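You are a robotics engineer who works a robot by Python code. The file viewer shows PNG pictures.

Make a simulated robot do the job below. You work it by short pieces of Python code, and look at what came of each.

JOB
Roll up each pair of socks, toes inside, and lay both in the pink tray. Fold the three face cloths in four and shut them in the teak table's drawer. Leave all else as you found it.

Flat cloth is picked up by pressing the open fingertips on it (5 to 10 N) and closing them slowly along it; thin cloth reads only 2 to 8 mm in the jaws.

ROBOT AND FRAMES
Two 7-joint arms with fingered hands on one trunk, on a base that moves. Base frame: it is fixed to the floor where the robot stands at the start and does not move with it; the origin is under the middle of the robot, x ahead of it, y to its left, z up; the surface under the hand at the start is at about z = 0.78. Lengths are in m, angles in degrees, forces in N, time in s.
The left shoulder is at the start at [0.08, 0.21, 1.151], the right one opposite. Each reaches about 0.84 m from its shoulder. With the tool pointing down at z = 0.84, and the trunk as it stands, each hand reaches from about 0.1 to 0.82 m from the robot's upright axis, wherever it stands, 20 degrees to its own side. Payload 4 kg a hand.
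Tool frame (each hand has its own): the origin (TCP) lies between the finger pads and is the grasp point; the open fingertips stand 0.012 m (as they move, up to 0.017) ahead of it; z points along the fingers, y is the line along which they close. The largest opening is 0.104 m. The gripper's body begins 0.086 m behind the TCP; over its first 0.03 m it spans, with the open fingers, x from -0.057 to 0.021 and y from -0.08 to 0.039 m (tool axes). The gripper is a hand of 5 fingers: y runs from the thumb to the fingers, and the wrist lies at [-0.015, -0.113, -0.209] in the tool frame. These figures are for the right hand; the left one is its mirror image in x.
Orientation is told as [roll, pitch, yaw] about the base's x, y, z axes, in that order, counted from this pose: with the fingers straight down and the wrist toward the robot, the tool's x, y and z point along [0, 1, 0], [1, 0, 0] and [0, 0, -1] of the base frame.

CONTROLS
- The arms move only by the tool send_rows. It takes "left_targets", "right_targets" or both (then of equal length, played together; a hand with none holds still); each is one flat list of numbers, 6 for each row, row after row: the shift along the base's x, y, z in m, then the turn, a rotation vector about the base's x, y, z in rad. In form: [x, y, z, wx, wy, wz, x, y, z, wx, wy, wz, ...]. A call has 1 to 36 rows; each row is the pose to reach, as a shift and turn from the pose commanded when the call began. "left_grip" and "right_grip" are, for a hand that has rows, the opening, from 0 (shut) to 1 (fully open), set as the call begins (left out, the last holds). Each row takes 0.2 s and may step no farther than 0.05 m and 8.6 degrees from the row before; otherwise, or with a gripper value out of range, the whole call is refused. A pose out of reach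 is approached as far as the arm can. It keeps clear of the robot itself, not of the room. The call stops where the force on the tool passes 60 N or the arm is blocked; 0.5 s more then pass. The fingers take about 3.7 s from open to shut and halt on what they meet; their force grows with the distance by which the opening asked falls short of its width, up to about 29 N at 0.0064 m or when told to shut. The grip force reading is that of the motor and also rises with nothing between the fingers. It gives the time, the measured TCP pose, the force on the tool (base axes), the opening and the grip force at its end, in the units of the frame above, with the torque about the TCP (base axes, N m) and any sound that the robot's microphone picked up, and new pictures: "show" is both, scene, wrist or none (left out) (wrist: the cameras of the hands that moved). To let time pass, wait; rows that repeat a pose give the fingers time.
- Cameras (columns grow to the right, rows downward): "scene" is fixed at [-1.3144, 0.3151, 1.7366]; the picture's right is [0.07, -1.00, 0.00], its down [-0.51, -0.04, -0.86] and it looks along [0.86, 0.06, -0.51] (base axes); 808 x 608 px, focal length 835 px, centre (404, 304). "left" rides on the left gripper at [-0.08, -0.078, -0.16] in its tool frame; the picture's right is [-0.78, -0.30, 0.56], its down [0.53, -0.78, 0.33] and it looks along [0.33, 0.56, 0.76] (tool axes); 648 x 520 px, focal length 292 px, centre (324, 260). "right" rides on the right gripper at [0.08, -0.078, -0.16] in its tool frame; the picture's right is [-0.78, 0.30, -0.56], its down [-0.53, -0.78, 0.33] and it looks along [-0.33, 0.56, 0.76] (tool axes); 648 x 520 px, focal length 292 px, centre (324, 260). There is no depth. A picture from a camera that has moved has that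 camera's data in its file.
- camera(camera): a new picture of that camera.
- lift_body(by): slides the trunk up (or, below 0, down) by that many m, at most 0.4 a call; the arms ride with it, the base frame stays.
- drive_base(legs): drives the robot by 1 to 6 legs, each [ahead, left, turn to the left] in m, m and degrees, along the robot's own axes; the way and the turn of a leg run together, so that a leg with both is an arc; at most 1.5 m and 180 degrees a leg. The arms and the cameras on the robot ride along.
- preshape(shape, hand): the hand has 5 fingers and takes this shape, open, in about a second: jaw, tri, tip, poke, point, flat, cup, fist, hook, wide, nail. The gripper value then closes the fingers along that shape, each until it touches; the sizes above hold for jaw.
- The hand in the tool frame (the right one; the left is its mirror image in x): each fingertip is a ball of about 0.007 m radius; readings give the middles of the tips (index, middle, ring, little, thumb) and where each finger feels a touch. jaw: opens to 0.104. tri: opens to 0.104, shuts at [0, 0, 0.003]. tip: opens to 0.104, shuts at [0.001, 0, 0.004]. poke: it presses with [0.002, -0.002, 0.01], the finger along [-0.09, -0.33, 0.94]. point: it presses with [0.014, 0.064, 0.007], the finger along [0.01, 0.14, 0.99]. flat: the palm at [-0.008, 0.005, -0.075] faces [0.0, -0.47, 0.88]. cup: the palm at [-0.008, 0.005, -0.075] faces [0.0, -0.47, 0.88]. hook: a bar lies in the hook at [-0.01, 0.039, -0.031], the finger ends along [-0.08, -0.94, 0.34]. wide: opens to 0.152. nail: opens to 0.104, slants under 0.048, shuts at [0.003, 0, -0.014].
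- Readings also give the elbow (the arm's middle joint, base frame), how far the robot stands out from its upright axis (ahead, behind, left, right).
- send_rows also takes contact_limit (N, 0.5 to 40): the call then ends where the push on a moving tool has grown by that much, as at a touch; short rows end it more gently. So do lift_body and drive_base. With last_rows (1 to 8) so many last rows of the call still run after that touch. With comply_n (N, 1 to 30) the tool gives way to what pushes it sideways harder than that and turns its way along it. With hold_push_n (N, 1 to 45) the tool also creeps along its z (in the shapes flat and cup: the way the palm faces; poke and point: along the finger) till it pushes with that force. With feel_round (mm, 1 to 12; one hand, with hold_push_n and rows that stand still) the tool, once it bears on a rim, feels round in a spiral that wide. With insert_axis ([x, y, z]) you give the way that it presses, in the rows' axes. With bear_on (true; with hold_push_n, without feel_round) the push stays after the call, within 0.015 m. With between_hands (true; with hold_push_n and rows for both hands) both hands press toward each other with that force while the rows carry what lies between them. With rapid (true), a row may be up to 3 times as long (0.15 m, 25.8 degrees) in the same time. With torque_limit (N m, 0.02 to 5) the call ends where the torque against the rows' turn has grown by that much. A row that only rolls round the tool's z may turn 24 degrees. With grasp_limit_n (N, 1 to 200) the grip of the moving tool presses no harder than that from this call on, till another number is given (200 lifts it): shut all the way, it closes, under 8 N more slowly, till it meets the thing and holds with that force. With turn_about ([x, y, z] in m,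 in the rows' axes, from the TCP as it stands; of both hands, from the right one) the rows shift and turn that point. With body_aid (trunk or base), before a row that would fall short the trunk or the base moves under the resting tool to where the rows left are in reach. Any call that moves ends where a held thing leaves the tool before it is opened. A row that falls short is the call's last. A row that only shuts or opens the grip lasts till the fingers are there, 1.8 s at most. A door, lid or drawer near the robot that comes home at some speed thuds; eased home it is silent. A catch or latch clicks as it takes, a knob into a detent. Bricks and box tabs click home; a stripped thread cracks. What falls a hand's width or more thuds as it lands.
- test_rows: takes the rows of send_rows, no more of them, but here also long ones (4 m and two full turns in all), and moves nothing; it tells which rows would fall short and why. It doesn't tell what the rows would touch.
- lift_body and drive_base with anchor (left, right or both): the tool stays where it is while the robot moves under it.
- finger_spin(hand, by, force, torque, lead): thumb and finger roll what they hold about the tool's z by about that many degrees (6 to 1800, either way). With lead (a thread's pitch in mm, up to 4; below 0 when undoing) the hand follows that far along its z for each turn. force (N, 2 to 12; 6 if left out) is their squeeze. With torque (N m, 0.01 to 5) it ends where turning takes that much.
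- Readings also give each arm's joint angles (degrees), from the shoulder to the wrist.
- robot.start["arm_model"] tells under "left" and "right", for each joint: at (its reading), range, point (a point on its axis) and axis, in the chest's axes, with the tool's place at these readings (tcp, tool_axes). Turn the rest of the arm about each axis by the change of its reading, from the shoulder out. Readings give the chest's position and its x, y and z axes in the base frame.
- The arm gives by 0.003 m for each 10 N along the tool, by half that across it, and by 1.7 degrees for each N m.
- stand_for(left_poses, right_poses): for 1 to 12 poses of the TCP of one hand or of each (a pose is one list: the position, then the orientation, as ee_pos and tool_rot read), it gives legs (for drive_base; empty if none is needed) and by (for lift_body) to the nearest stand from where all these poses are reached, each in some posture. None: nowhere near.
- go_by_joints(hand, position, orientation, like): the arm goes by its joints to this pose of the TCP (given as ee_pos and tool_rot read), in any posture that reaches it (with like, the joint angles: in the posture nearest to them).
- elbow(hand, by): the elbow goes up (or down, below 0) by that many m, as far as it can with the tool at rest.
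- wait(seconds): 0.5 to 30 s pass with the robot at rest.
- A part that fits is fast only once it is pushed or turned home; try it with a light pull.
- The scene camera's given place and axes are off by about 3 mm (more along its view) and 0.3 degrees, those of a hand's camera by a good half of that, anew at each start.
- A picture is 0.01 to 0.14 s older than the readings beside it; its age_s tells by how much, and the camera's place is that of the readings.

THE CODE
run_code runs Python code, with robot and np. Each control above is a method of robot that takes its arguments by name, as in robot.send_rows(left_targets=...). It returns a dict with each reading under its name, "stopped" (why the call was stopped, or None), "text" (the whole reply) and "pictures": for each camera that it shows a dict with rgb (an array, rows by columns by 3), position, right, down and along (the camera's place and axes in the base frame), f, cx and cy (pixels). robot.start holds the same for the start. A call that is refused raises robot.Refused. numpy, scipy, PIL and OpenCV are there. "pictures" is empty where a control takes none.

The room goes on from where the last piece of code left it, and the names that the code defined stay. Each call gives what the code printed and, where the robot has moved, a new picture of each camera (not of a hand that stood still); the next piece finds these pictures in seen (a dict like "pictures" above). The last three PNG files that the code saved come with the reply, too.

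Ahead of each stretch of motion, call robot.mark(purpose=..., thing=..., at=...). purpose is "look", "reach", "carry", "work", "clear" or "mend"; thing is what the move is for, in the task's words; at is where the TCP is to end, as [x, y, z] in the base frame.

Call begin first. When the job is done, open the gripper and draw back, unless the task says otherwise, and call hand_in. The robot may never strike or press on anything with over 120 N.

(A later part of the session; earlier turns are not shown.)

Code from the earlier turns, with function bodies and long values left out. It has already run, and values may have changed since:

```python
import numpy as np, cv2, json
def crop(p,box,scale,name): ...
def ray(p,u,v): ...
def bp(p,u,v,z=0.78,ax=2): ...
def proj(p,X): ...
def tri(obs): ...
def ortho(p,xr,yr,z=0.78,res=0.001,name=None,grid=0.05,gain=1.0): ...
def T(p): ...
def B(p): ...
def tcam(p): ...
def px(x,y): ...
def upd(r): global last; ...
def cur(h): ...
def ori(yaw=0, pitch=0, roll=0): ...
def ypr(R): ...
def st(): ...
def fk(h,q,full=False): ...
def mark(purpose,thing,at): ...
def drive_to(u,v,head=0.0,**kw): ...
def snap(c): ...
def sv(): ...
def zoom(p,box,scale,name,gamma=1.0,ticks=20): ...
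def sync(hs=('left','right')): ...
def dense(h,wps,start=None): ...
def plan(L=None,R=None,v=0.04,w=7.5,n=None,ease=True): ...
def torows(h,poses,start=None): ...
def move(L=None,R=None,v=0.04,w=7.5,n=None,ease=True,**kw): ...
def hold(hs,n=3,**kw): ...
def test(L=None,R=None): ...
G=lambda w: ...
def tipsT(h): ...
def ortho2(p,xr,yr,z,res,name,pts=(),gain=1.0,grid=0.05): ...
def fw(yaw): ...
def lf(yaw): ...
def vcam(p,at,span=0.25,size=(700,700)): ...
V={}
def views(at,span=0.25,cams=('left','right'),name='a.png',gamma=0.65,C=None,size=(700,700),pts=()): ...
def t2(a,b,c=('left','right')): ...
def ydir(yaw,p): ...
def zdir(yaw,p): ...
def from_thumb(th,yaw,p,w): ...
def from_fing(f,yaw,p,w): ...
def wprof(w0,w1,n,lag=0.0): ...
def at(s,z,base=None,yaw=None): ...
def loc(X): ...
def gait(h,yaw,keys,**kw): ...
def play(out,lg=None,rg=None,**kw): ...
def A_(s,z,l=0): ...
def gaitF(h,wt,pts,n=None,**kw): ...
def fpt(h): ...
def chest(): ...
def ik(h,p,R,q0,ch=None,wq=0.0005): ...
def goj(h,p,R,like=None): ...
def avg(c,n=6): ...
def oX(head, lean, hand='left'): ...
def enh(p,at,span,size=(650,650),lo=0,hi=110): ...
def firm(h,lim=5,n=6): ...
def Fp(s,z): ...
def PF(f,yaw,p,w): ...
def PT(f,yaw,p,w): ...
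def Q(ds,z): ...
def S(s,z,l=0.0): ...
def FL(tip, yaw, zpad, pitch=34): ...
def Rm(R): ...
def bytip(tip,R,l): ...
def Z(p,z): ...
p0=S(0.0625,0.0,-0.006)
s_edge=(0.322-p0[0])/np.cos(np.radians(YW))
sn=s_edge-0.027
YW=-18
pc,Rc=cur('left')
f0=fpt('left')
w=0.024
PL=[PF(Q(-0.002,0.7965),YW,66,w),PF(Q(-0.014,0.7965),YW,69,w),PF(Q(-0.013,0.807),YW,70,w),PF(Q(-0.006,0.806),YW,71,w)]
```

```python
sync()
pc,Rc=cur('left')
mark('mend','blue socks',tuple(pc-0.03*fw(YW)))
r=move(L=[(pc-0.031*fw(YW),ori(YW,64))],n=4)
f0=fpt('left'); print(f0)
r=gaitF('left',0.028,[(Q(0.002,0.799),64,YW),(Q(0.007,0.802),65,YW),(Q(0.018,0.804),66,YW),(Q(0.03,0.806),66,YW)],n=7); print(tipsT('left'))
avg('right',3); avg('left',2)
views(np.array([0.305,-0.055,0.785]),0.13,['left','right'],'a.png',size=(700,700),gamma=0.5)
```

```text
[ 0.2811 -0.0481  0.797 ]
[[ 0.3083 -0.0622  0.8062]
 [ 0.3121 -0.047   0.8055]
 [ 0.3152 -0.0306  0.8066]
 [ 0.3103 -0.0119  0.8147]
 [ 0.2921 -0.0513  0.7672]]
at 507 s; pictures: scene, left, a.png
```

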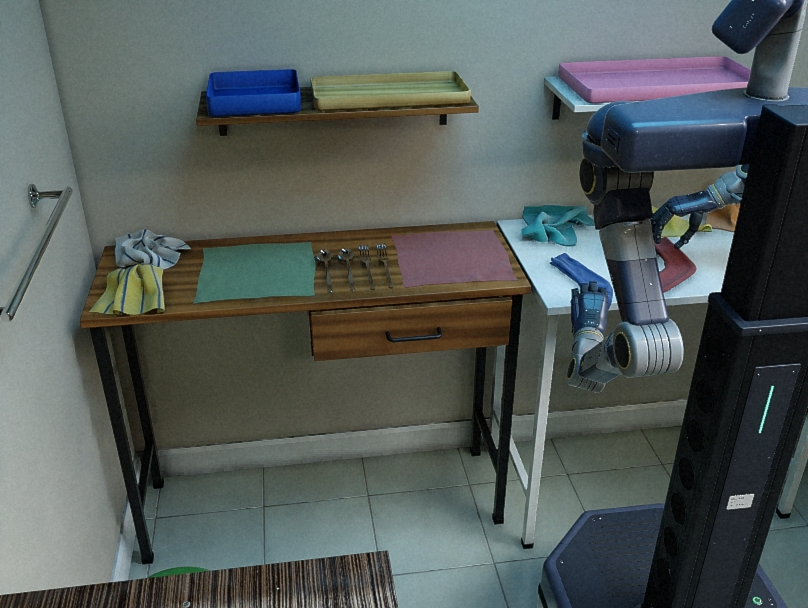

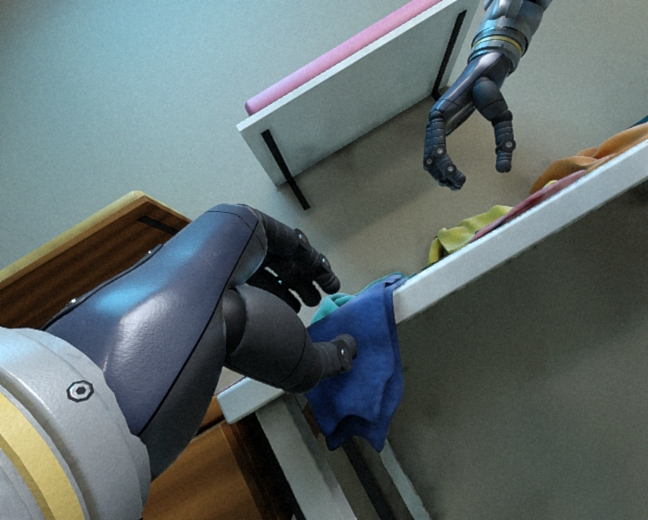

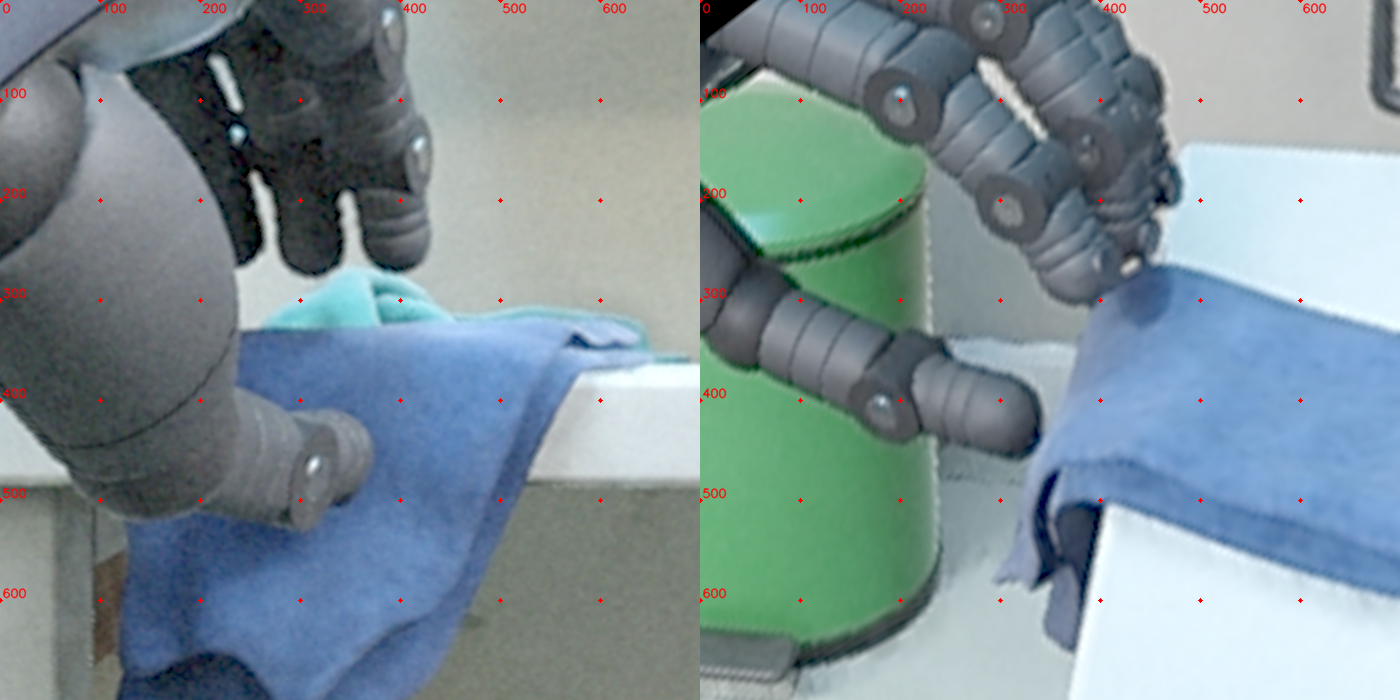

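```python
ortho2(avg('right',3),(0.27,0.62),(-0.2,0.05),0.786,0.0005,'a.png',gain=1.3)
avg('left',3); avg('scene',3)
views(np.array([0.305,-0.055,0.75]),0.18,['left','right'],'b.png',size=(700,700),gamma=0.5)
```

```text
at 507 s; pictures: a.png, b.png
```

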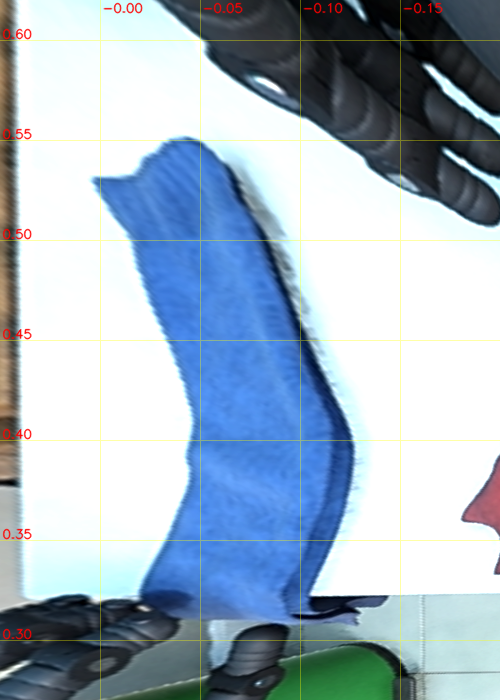

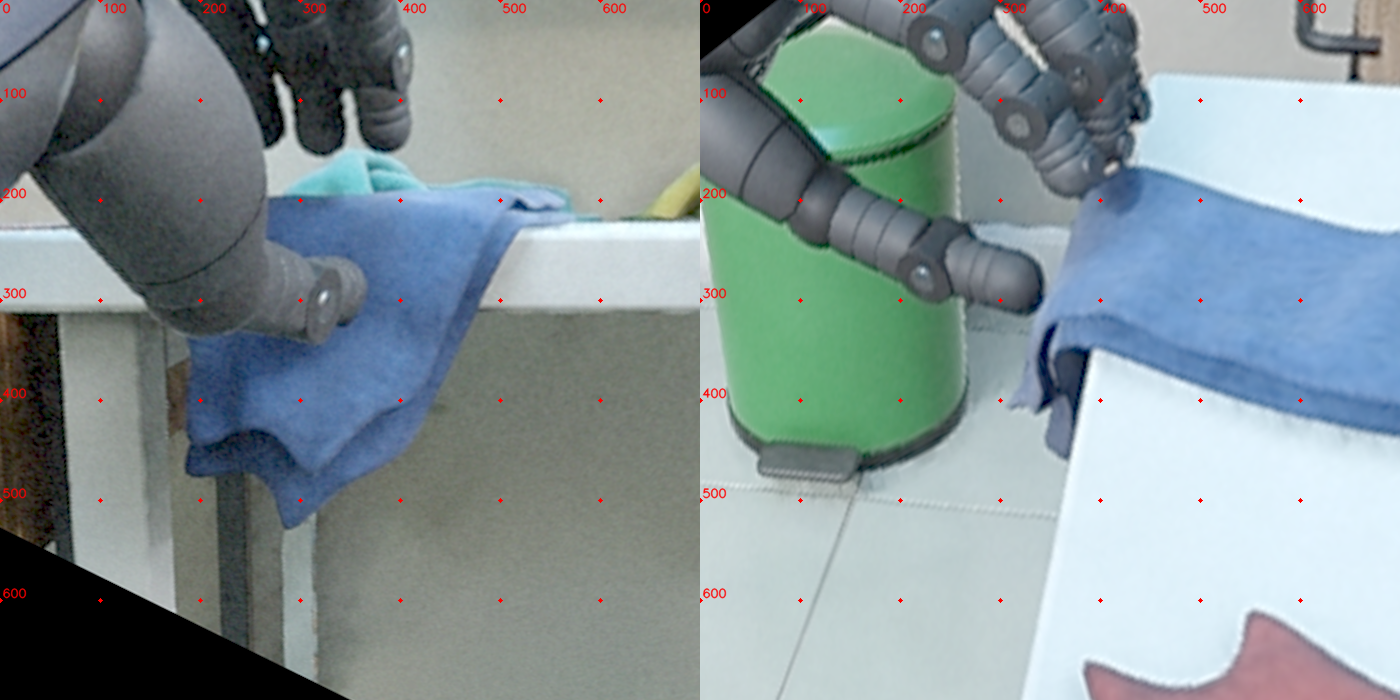

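```python
sync()
wr=0.0336
PR=[(np.array([0.46,-0.17,0.845]),ori(90,3)),PF(np.array([0.455,-0.062,0.815]),100,-12,wr),PF(np.array([0.455,-0.06,0.7915]),100,-13,wr)]
PR2=[PF(np.array([0.457,-0.0605,0.7903]),100,-13,wr),PF(np.array([0.49,-0.068,0.7903]),100,-13,wr)]
PR3=[PF(np.array([0.49,-0.07,0.815]),99,-11,wr),(np.array([0.48,-0.18,0.85]),ori(88,5)),(np.array([0.46,-0.29,0.85]),ori(78,17))]
print(test(R=PR+PR2+PR3))
YW=-18; p0=np.array([0.322,-0.064,0.0]); w=0.065
PL=[PT(S(-0.05,0.755),YW,65,0.045),PT(S(-0.055,0.728),YW,64,w)]
print(test(L=PL))
mark('mend','blue socks',tuple(PR2[-1][0]))
r=move(L=PL,R=PR,v=0.028,lg=G(w))
r=move(R=PR2,v=0.012)
mark('clear','blue socks',tuple(PR3[-1][0]))
r=move(R=PR3,v=0.035); st()
avg('right',3); avg('left',3)
views(np.array([0.305,-0.06,0.765]),0.15,['left','right'],'b.png',size=(700,700),gamma=0.5)
```

```text
every row is in reach
right fingertips at the last pose, as now bent (base frame): [[0.505, -0.16, 0.853], [0.522, -0.159, 0.853], [0.539, -0.16, 0.857], [0.553, -0.162, 0.869], [0.511, -0.208, 0.839]]
None
every row is in reach
left fingertips at the last pose, as now bent (base frame): [[0.301, 0.003, 0.782], [0.302, 0.02, 0.782], [0.301, 0.036, 0.784], [0.292, 0.053, 0.792], [0.281, 0.011, 0.744]]
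None
t 513.6 stopped None base [-0.0273 -0.1674] 12.2 chest z 1.2015
left [ 0.2837 -0.0521  0.7654] [-17.7  63.8  -0.1] F [-2.  -1.1  2.1] w 0.0632 gf 0.0 jaw q [3.7, -37.6, -1.9, 76.7, -22.4, 63.8, 13.1] elb [-0.144  0.031  0.976]
right [ 0.4599 -0.2911  0.8497] [78.  16.9  0.2] F [-0.6  4.1  1.8] w 0.0349 gf 0.0 jaw q [30.8, 26.7, -26.4, 80.1, 65.1, -92.0, -73.8] elb [ 0.153 -0.444  0.926]
at 514 s; pictures: scene, right, left, b.png
```

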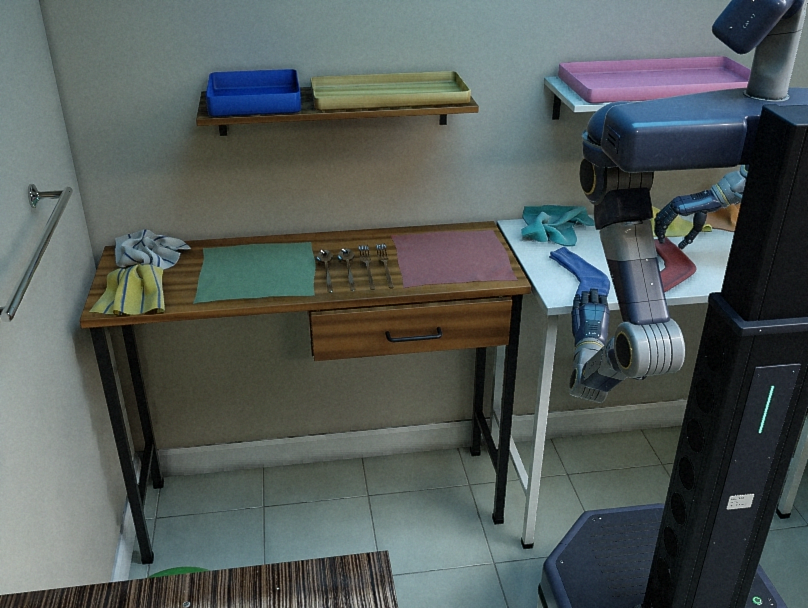

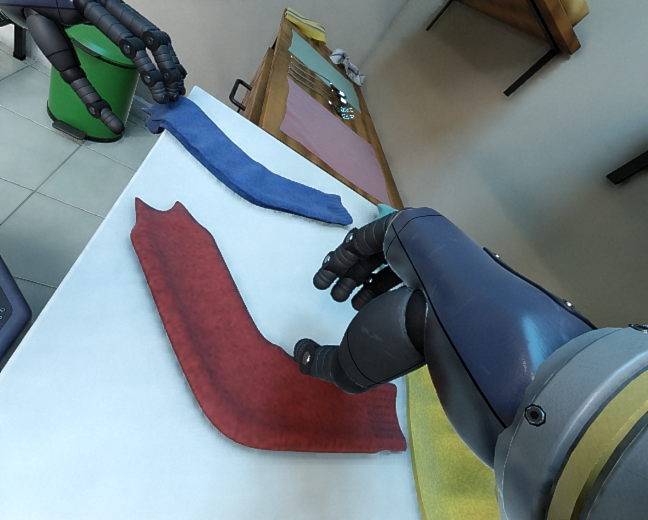

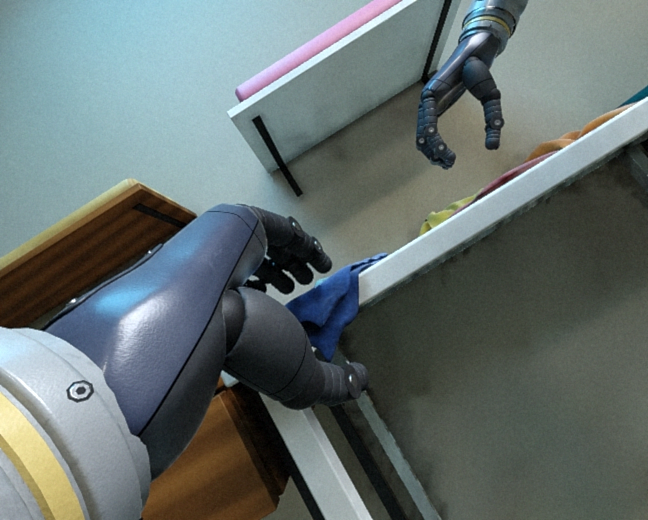

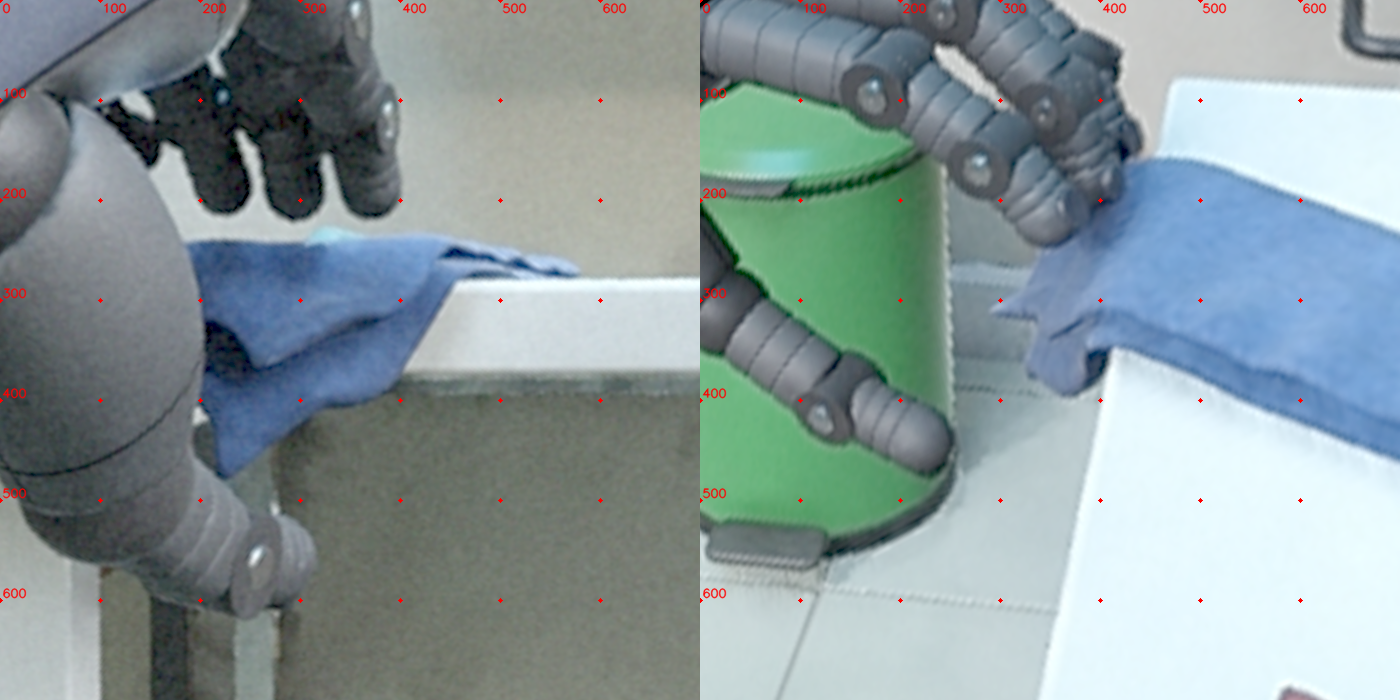

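```python
t2((222,478),(1030-700,375)); t2((255,368),(992-700,312)); t2((392,385),(1078-700,395))
ortho2(avg('right',3),(0.27,0.62),(-0.2,0.05),0.786,0.0005,'a.png',gain=1.3)
print(tipsT('left'))
```

```text
[ 0.296  -0.0335  0.7393] err 0.0010
[ 0.289  -0.0419  0.7618] err 0.0003
[ 0.3122 -0.0682  0.7582] err 0.0012
[[ 0.3018 -0.0643  0.7982]
 [ 0.3076 -0.0484  0.7992]
 [ 0.3096 -0.032   0.8011]
 [ 0.3036 -0.0133  0.8083]
 [ 0.2694 -0.0478  0.7284]]
at 514 s; pictures: a.png
```

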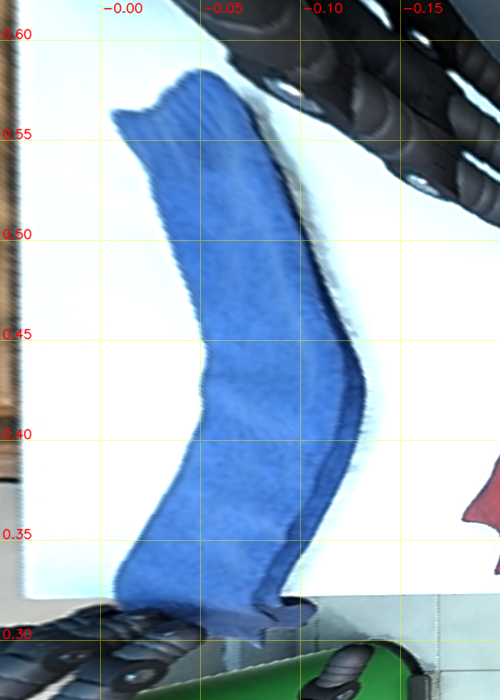

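```python
sync()
YW=-29; p0=np.array([0.322,-0.049,0.0]); w=0.063
pre=[PT(S(-0.04,0.724),-25,66,w),PT(S(-0.014,0.728),YW,66,w)]
print(test(L=pre+[PT(S(-0.018,0.781),YW,55,0.004)]))
mark('reach','blue socks',tuple(S(-0.012,0.787)))
r=move(L=pre,v=0.016)
r=gait('left',YW,[(0.0,[(S(-0.012,0.745),66),(S(-0.013,0.762),64),(S(-0.016,0.775),60),(S(-0.018,0.782),55)])],grasp_limit_n=12)
firm('left'); st(); print(tipsT('left'))
avg('right',4); avg('left',3)
views(np.array([0.315,-0.045,0.785]),0.13,['left','right'],'b.png',size=(700,700),gamma=0.5)
```

```text
every row is in reach
left fingertips at the last pose, as now bent (base frame): [[0.334, 0.013, 0.82], [0.339, 0.029, 0.821], [0.341, 0.045, 0.823], [0.337, 0.063, 0.832], [0.291, 0.032, 0.756]]
None
left grip 12.0 0.0 [[-0.0063, 0.0038, 0.0042], [0.0109, 0.0025, 0.0056], [0.0269, -0.0002, 0.0003], [0.0428, 0.001, -0.0123], [0.0, -0.0109, 0.0044]]
t 518.9 stopped None base [-0.0273 -0.1675] 12.2 chest z 1.2016
left [ 0.3079 -0.0405  0.7911] [-29.2  55.1   0.1] F [-1.8 -1.7  3.8] w 0.0 gf 12.0 jaw q [-11.9, -38.9, 11.1, 91.6, -35.1, 48.2, 33.7] elb [-0.146  0.081  0.98 ]
right [ 0.4601 -0.2905  0.8498] [78.  16.8  0.2] F [-0.6  3.9  1.2] w 0.0349 gf 0.0 jaw q [30.7, 26.8, -26.5, 80.1, 65.0, -91.9, -73.7] elb [ 0.153 -0.444  0.926]
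[[ 0.3097 -0.0487  0.7918]
 [ 0.3185 -0.0339  0.79  ]
 [ 0.3211 -0.017   0.7908]
 [ 0.3204  0.0016  0.799 ]
 [ 0.3056 -0.0392  0.7796]]
at 519 s; pictures: scene, left, b.png
```

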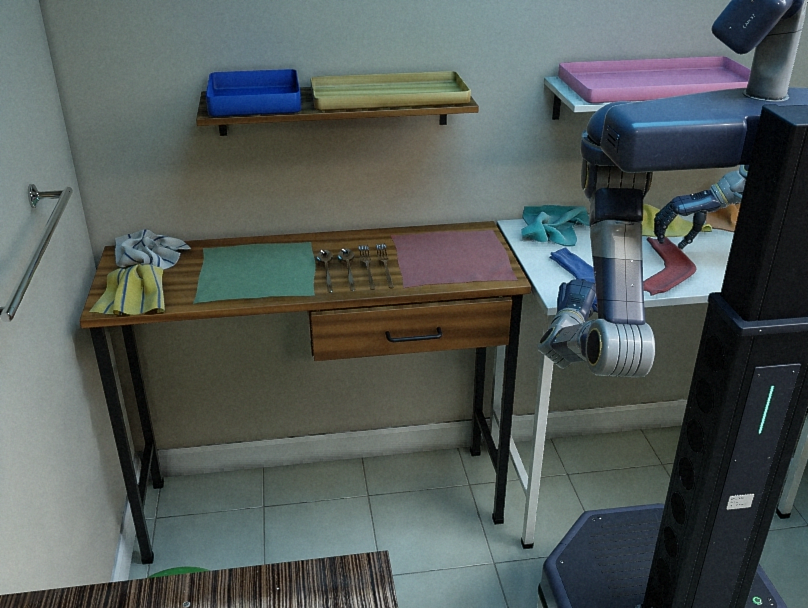

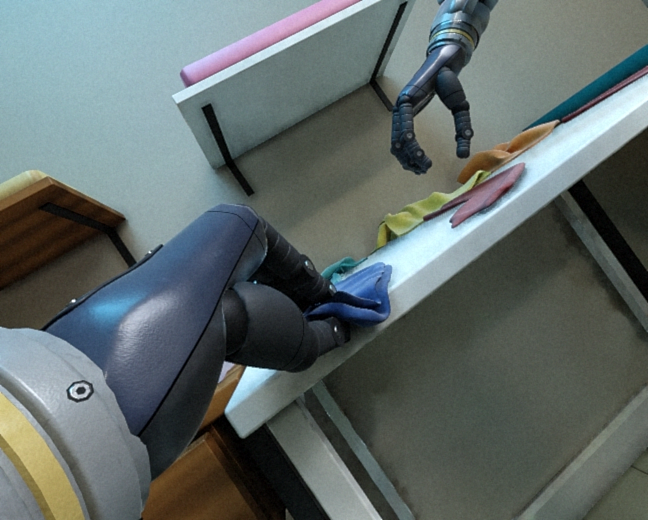

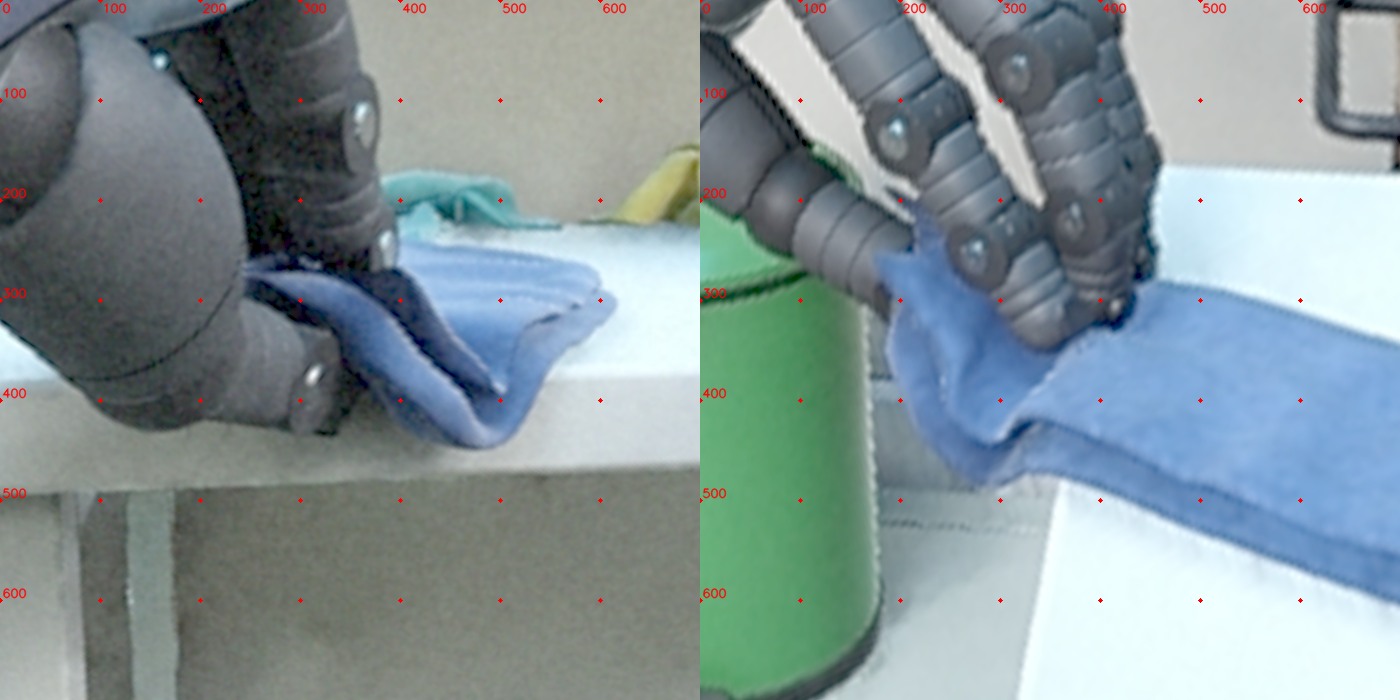

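```python
sync()
mark('work','blue socks',tuple(S(0.044,0.808)))
flip=[(S(-0.013,0.803),ori(YW,42)),(S(0.0,0.813),ori(YW,18)),(S(0.018,0.816),ori(YW,-8)),(S(0.034,0.813),ori(YW,-30)),(S(0.044,0.808),ori(YW,-47))]
print(test(L=flip))
r=move(L=flip,v=0.02); st(); print(tipsT('left'))
avg('right',4); avg('left',3)
views(np.array([0.35,-0.065,0.795]),0.13,['left','right'],'b.png',size=(700,700),gamma=0.5)
```

```text
every row is in reach
left fingertips at the last pose, as now bent (base frame): [[0.366, 0.004, 0.801], [0.368, 0.02, 0.801], [0.375, 0.034, 0.807], [0.389, 0.047, 0.814], [0.358, 0.011, 0.812]]
None
t 524.2 stopped None base [-0.0273 -0.1674] 12.2 chest z 1.2019
left [ 0.3613 -0.0713  0.8067] [-28.5 -47.    0.4] F [ 0.8 -0.2 -2.2] w 0.0 gf 11.8 jaw q [-55.7, 38.3, 56.9, 79.5, -37.4, -109.3, -31.5] elb [ 0.141 -0.112  0.96 ]
right [ 0.4598 -0.2905  0.8501] [78.  16.8  0.2] F [-0.1  3.4  1.1] w 0.0349 gf 0.0 jaw q [30.8, 26.5, -26.5, 80.6, 64.9, -92.0, -73.6] elb [ 0.152 -0.444  0.926]
[[ 0.359  -0.0743  0.8026]
 [ 0.3636 -0.0594  0.8023]
 [ 0.374  -0.0476  0.8068]
 [ 0.3904 -0.0385  0.8146]
 [ 0.352  -0.0662  0.8117]]
at 524 s; pictures: scene, left, b.png
```

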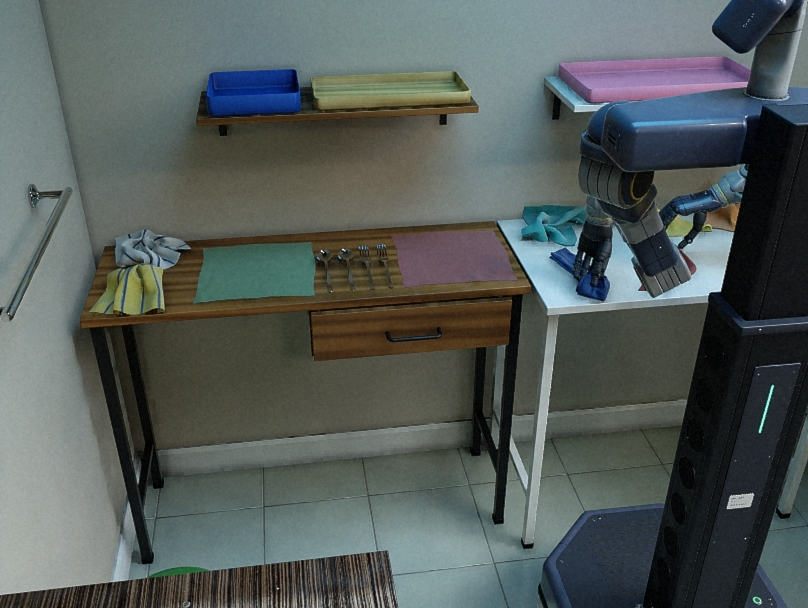

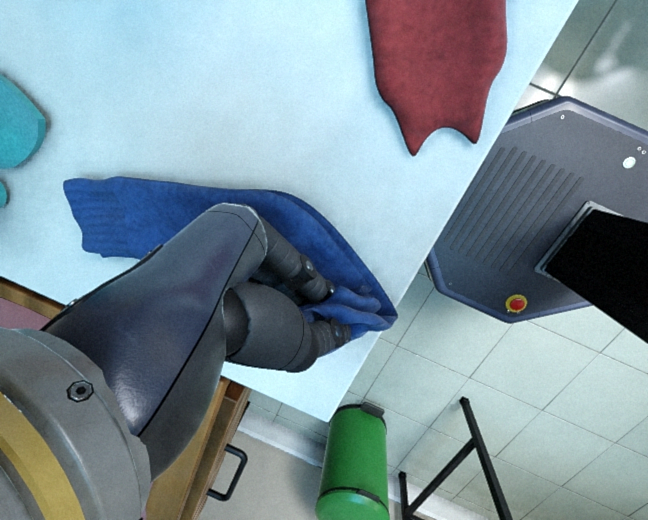

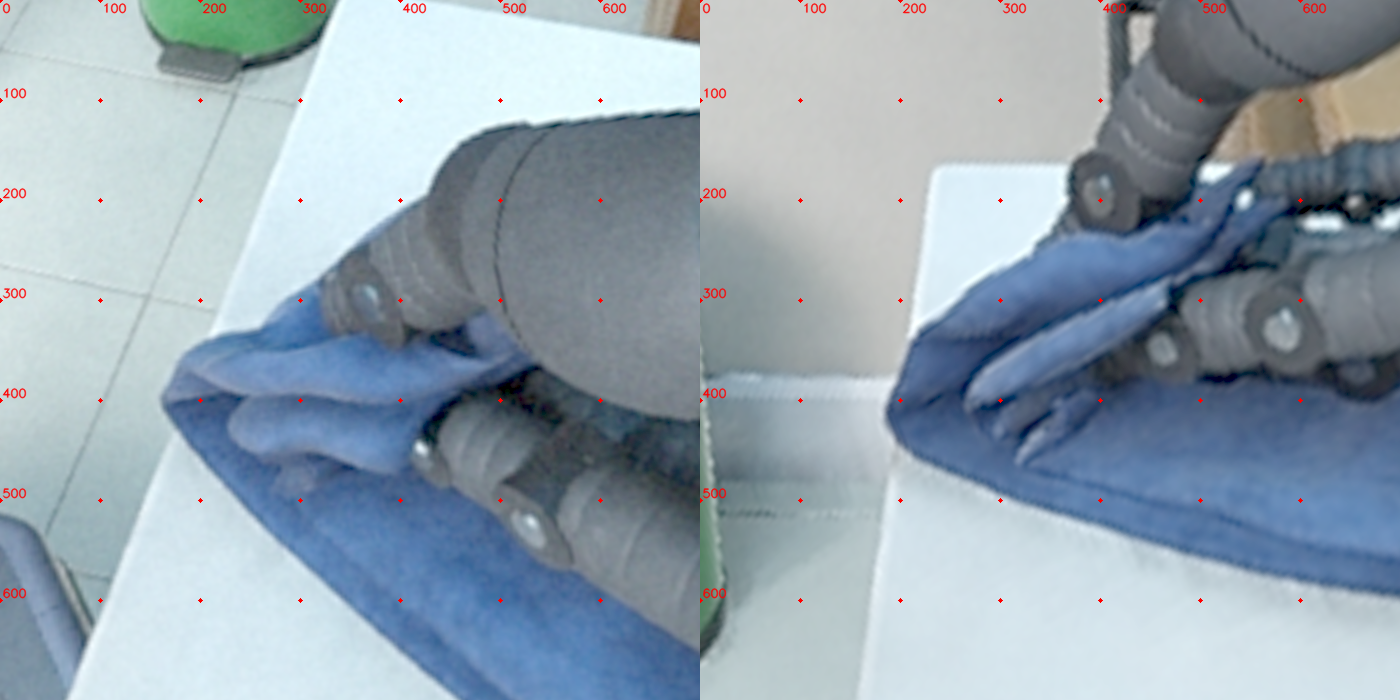

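```python
sync()
f0=fpt('left'); print(f0)
mark('clear','blue socks',tuple(Q(0.04,0.85)))
r=gaitF('left',0.036,[(Q(0.006,0.803),-46,YW),(Q(0.02,0.807),-38,YW),(Q(0.038,0.812),-25,YW),(Q(0.055,0.82),-8,YW),(Q(0.055,0.845),8,YW)])
mark('reach','blue socks',tuple(S(-0.01,0.835)))
PL=[PT(S(0.01,0.838),YW,26,0.036),PT(S(-0.03,0.818),YW,42,0.036)]
r=move(L=PL,v=0.025); st()
avg('right',4); avg('left',3)
views(np.array([0.36,-0.07,0.79]),0.13,['left','right'],'b.png',size=(700,700),gamma=0.5)
```

```text
[ 0.3632 -0.0724  0.7985]
t 529.4 stopped None base [-0.0273 -0.1675] 12.2 chest z 1.2015
left [ 0.3096 -0.0417  0.8371] [-29.3  41.9   0.5] F [-1.3 -1.6  0. ] w 0.0357 gf 0.1 jaw q [-41.5, -50.9, 16.3, 114.0, -1.6, 14.6, 13.9] elb [-0.133  0.201  1.027]
right [ 0.4599 -0.2896  0.8499] [78.  16.8  0.3] F [-0.1  3.5  1.3] w 0.0349 gf 0.0 jaw q [30.7, 26.7, -26.5, 80.2, 65.0, -91.9, -73.6] elb [ 0.153 -0.444  0.926]
at 529 s; pictures: scene, left, b.png
```

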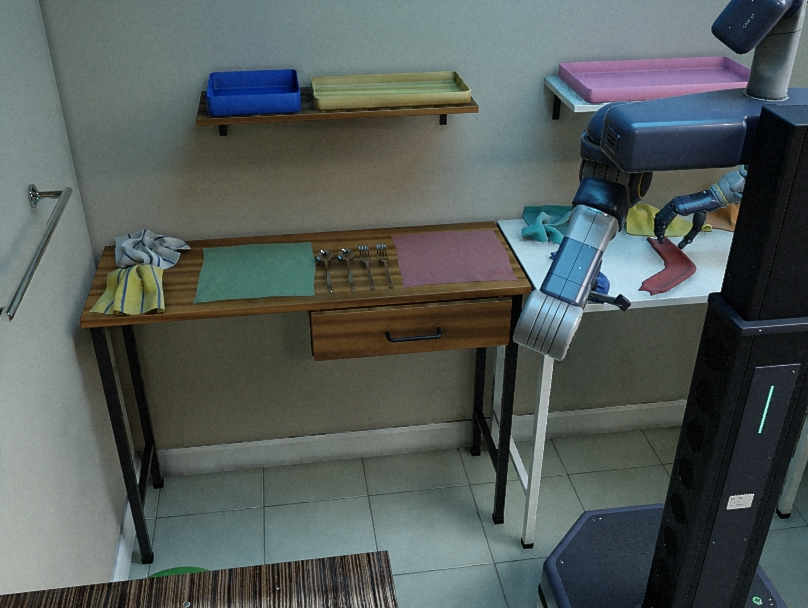

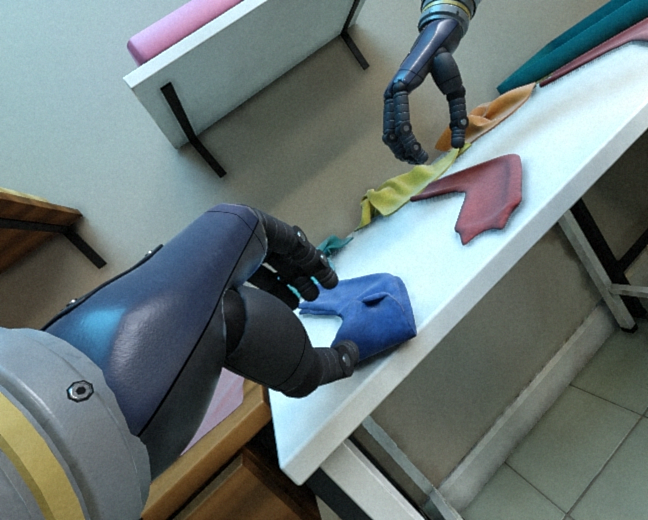

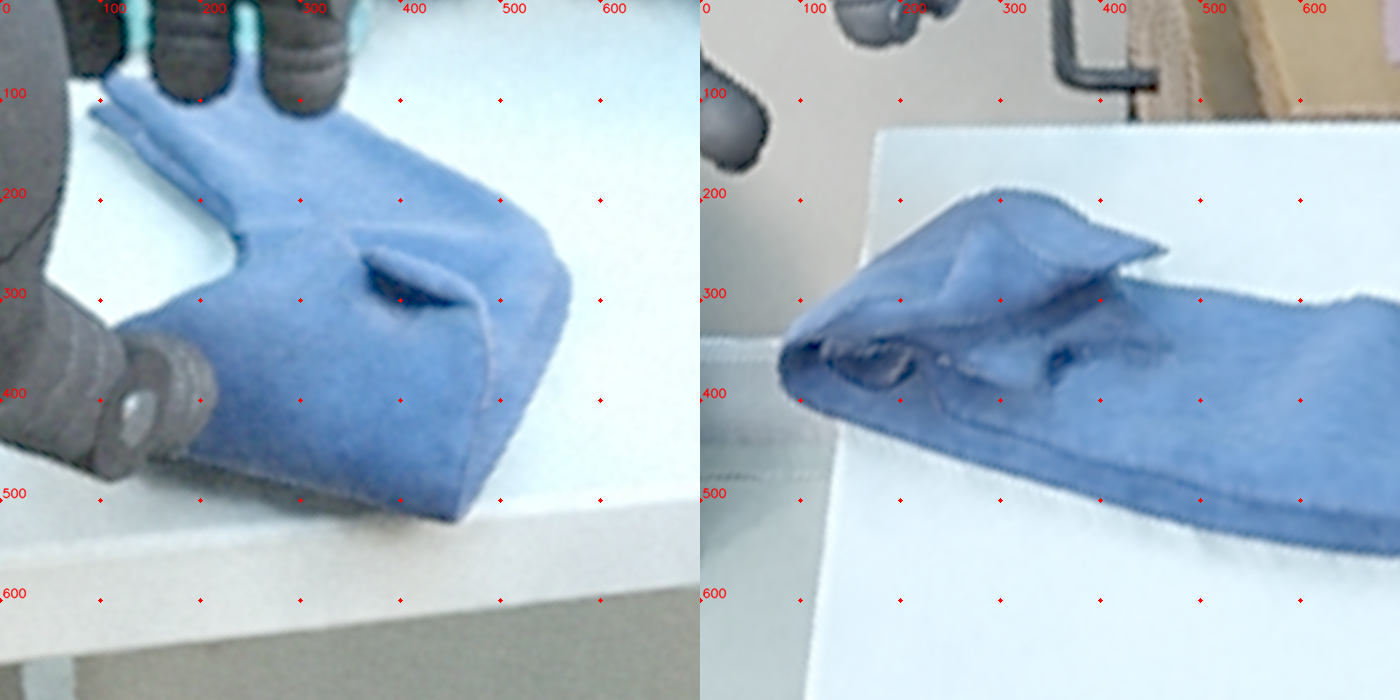

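```python
VL=V['left'] if isinstance(V,dict) else V[0]; VR=V['right'] if isinstance(V,dict) else V[1]
pts=[t2((458,505),(781-700,370)),t2((368,258),(985-700,222)),t2((335,232),(1167-700,250))]
pts+=[bp(VL,150,452,0.783),bp(VL,300,483,0.783),bp(VL,455,520,0.783),bp(VR,1010-700,189,0.805),bp(VR,1050-700,392,0.79),bp(VR,1170-700,348,0.79)]
for a_ in pts: print(a_.round(3),round((a_-p0)@fw(YW),4),round((a_-p0)@lf(YW),4))
```

```text
[ 0.3097 -0.0777  0.7886] err 0.0020
[ 0.3476 -0.0703  0.815 ] err 0.0017
[ 0.3803 -0.0692  0.808 ] err 0.0024
[ 0.31  -0.078  0.789] 0.0031 -0.0311
[ 0.348 -0.07   0.815] 0.0327 -0.0062
[ 0.38  -0.069  0.808] 0.0608 0.0106
[ 0.34  -0.032  0.783] 0.0077 0.0236
[ 0.326 -0.056  0.783] 0.0069 -0.0043
[ 0.311 -0.079  0.783] 0.0048 -0.0315
[ 0.352 -0.033  0.805] 0.0187 0.0289
[ 0.36  -0.085  0.79 ] 0.0505 -0.0129
[ 0.382 -0.069  0.79 ] 0.0627 0.0114
at 529 s; pictures: none, as the robot has not moved
```

```python
sync()
p0=p0-0.004*lf(YW); w=0.06
PL=[PF(S(0.026,0.835),YW,40,0.05),PF(S(0.030,0.812),YW,41,w),PF(S(0.031,0.7965),YW,42,w)]
PL2=[PF(S(0.028,0.7955),YW,43,w),PF(S(-0.001,0.7955),YW,50,w)]
print(test(L=PL+PL2))
mark('reach','blue socks',tuple(S(-0.006,0.79)))
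r=move(L=PL,v=0.012,lg=G(w)); print(tipsT('left')); st()
r=move(L=PL2,v=0.01); st()
avg('right',3); avg('left',2)
views(np.array([0.325,-0.05,0.785]),0.13,['left','right'],'b.png',size=(700,700),gamma=0.5)
```

```text
every row is in reach
left fingertips at the last pose, as now bent (base frame): [[0.314, 0.014, 0.786], [0.319, 0.03, 0.786], [0.321, 0.047, 0.788], [0.318, 0.064, 0.798], [0.284, 0.029, 0.747]]
None
[[ 0.3452 -0.0725  0.7973]
 [ 0.3521 -0.0584  0.7965]
 [ 0.3572 -0.0432  0.8002]
 [ 0.3594 -0.0274  0.8103]
 [ 0.2979 -0.0406  0.7468]]
t 531.2 stopped None base [-0.0273 -0.1674] 12.2 chest z 1.2015
left [ 0.3206 -0.0531  0.775 ] [-29.   42.   -0.5] F [-1.3  0.3  2.1] w 0.0598 gf 0.0 jaw q [-41.9, -42.3, 15.1, 99.7, -2.2, 20.7, 12.5] elb [-0.11   0.184  0.993]
right [ 0.4597 -0.2897  0.8501] [78.  16.8  0.2] F [-0.1  3.5  1.3] w 0.0349 gf 0.1 jaw q [30.7, 26.7, -26.5, 80.3, 65.0, -92.0, -73.6] elb [ 0.153 -0.444  0.926]
t 532.7 stopped None base [-0.0273 -0.1674] 12.2 chest z 1.2015
left [ 0.2954 -0.039   0.7698] [-28.9  49.9  -0.4] F [-1.9 -1.1  2. ] w 0.0592 gf 0.1 jaw q [-38.0, -44.1, 12.8, 91.8, -1.8, 38.6, 10.4] elb [-0.124  0.177  1.   ]
right [ 0.4597 -0.2898  0.8501] [78.  16.8  0.2] F [-0.1  3.5  1.2] w 0.0349 gf 0.0 jaw q [30.7, 26.7, -26.5, 80.3, 65.0, -91.9, -73.6] elb [ 0.153 -0.444  0.926]
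at 533 s; pictures: scene, left, b.png
```

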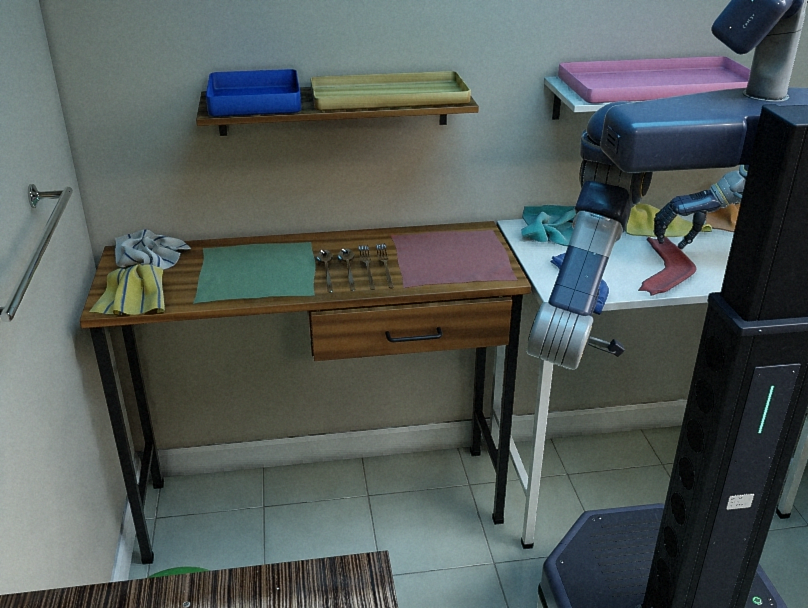

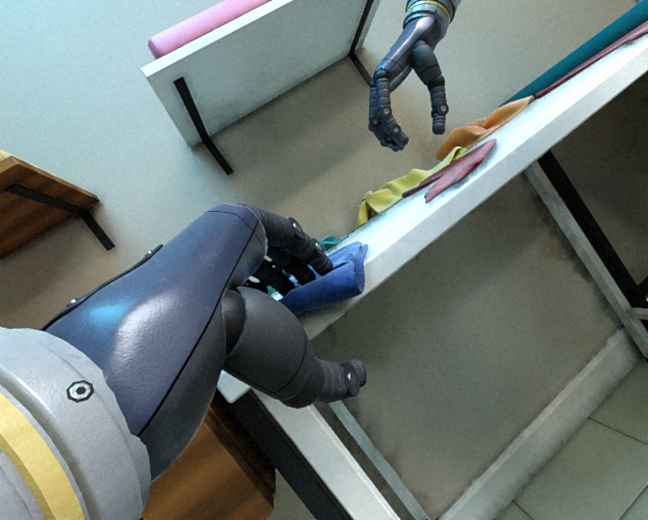

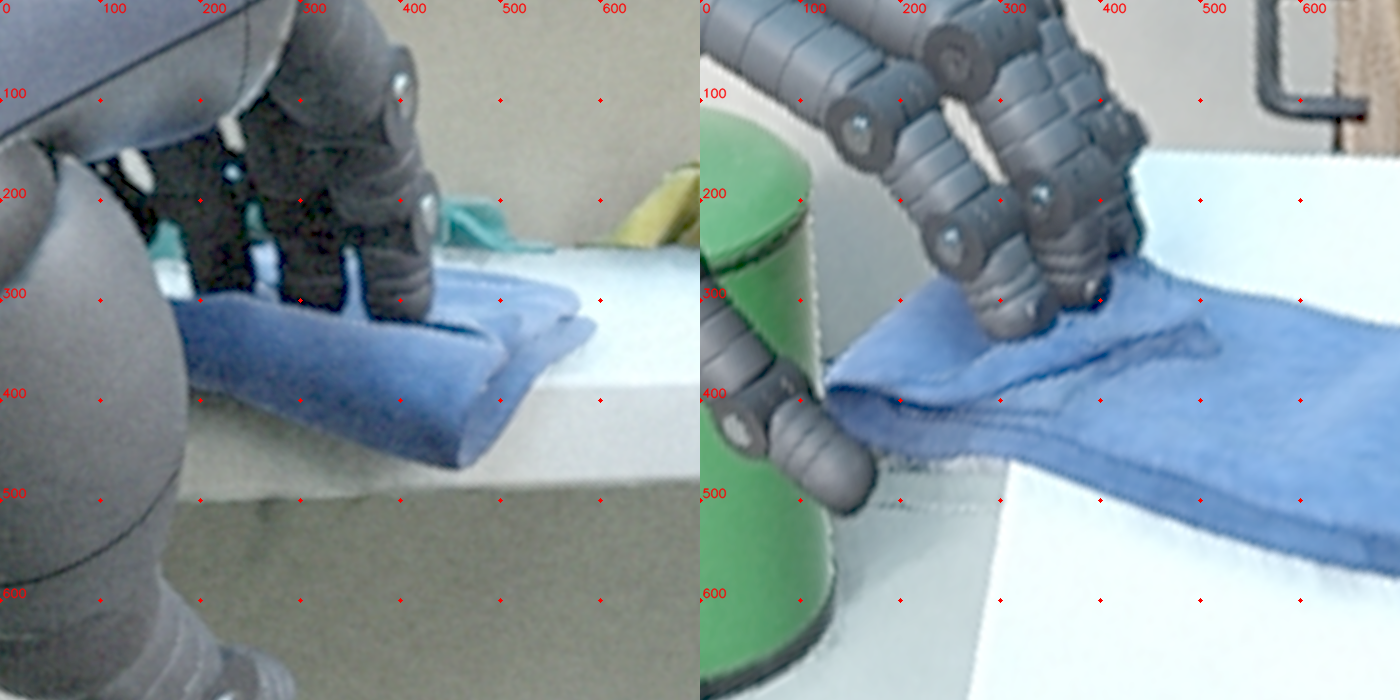

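```python
sync()
r=gaitF('left',0.0,[(S(-0.0015,0.7965),52,YW),(S(-0.003,0.798),54,YW),(S(-0.004,0.80),54,YW)])
firm('left'); st(); print(tipsT('left'))
avg('right',3); avg('left',2)
views(np.array([0.325,-0.05,0.785]),0.13,['left','right'],'a.png',size=(700,700),gamma=0.5)
```

```text
left grip 11.7 0.0 [[-0.0056, 0.005, 0.0041], [0.0117, 0.005, 0.0052], [0.0284, -0.0001, 0.0011], [0.0425, 0.0017, -0.0121], [0.0, -0.0119, 0.0035]]
t 535.6 stopped None base [-0.0273 -0.1675] 12.2 chest z 1.2015
left [ 0.3101 -0.0467  0.7956] [-29.  54.   0.] F [-1.2 -2.6  0.9] w 0.0 gf 11.7 jaw q [-37.5, -42.9, 13.1, 93.9, -1.7, 39.5, 10.2] elb [-0.122  0.173  0.995]
right [ 0.4597 -0.2898  0.8501] [78.  16.8  0.2] F [-0.2  3.4  1.3] w 0.0349 gf 0.1 jaw q [30.7, 26.7, -26.5, 80.3, 65.0, -92.0, -73.6] elb [ 0.153 -0.444  0.926]
[[ 0.3129 -0.0546  0.7972]
 [ 0.322  -0.0399  0.7966]
 [ 0.3246 -0.0222  0.7949]
 [ 0.323  -0.0052  0.8041]
 [ 0.3065 -0.0447  0.7839]]
at 536 s; pictures: scene, left, a.png
```

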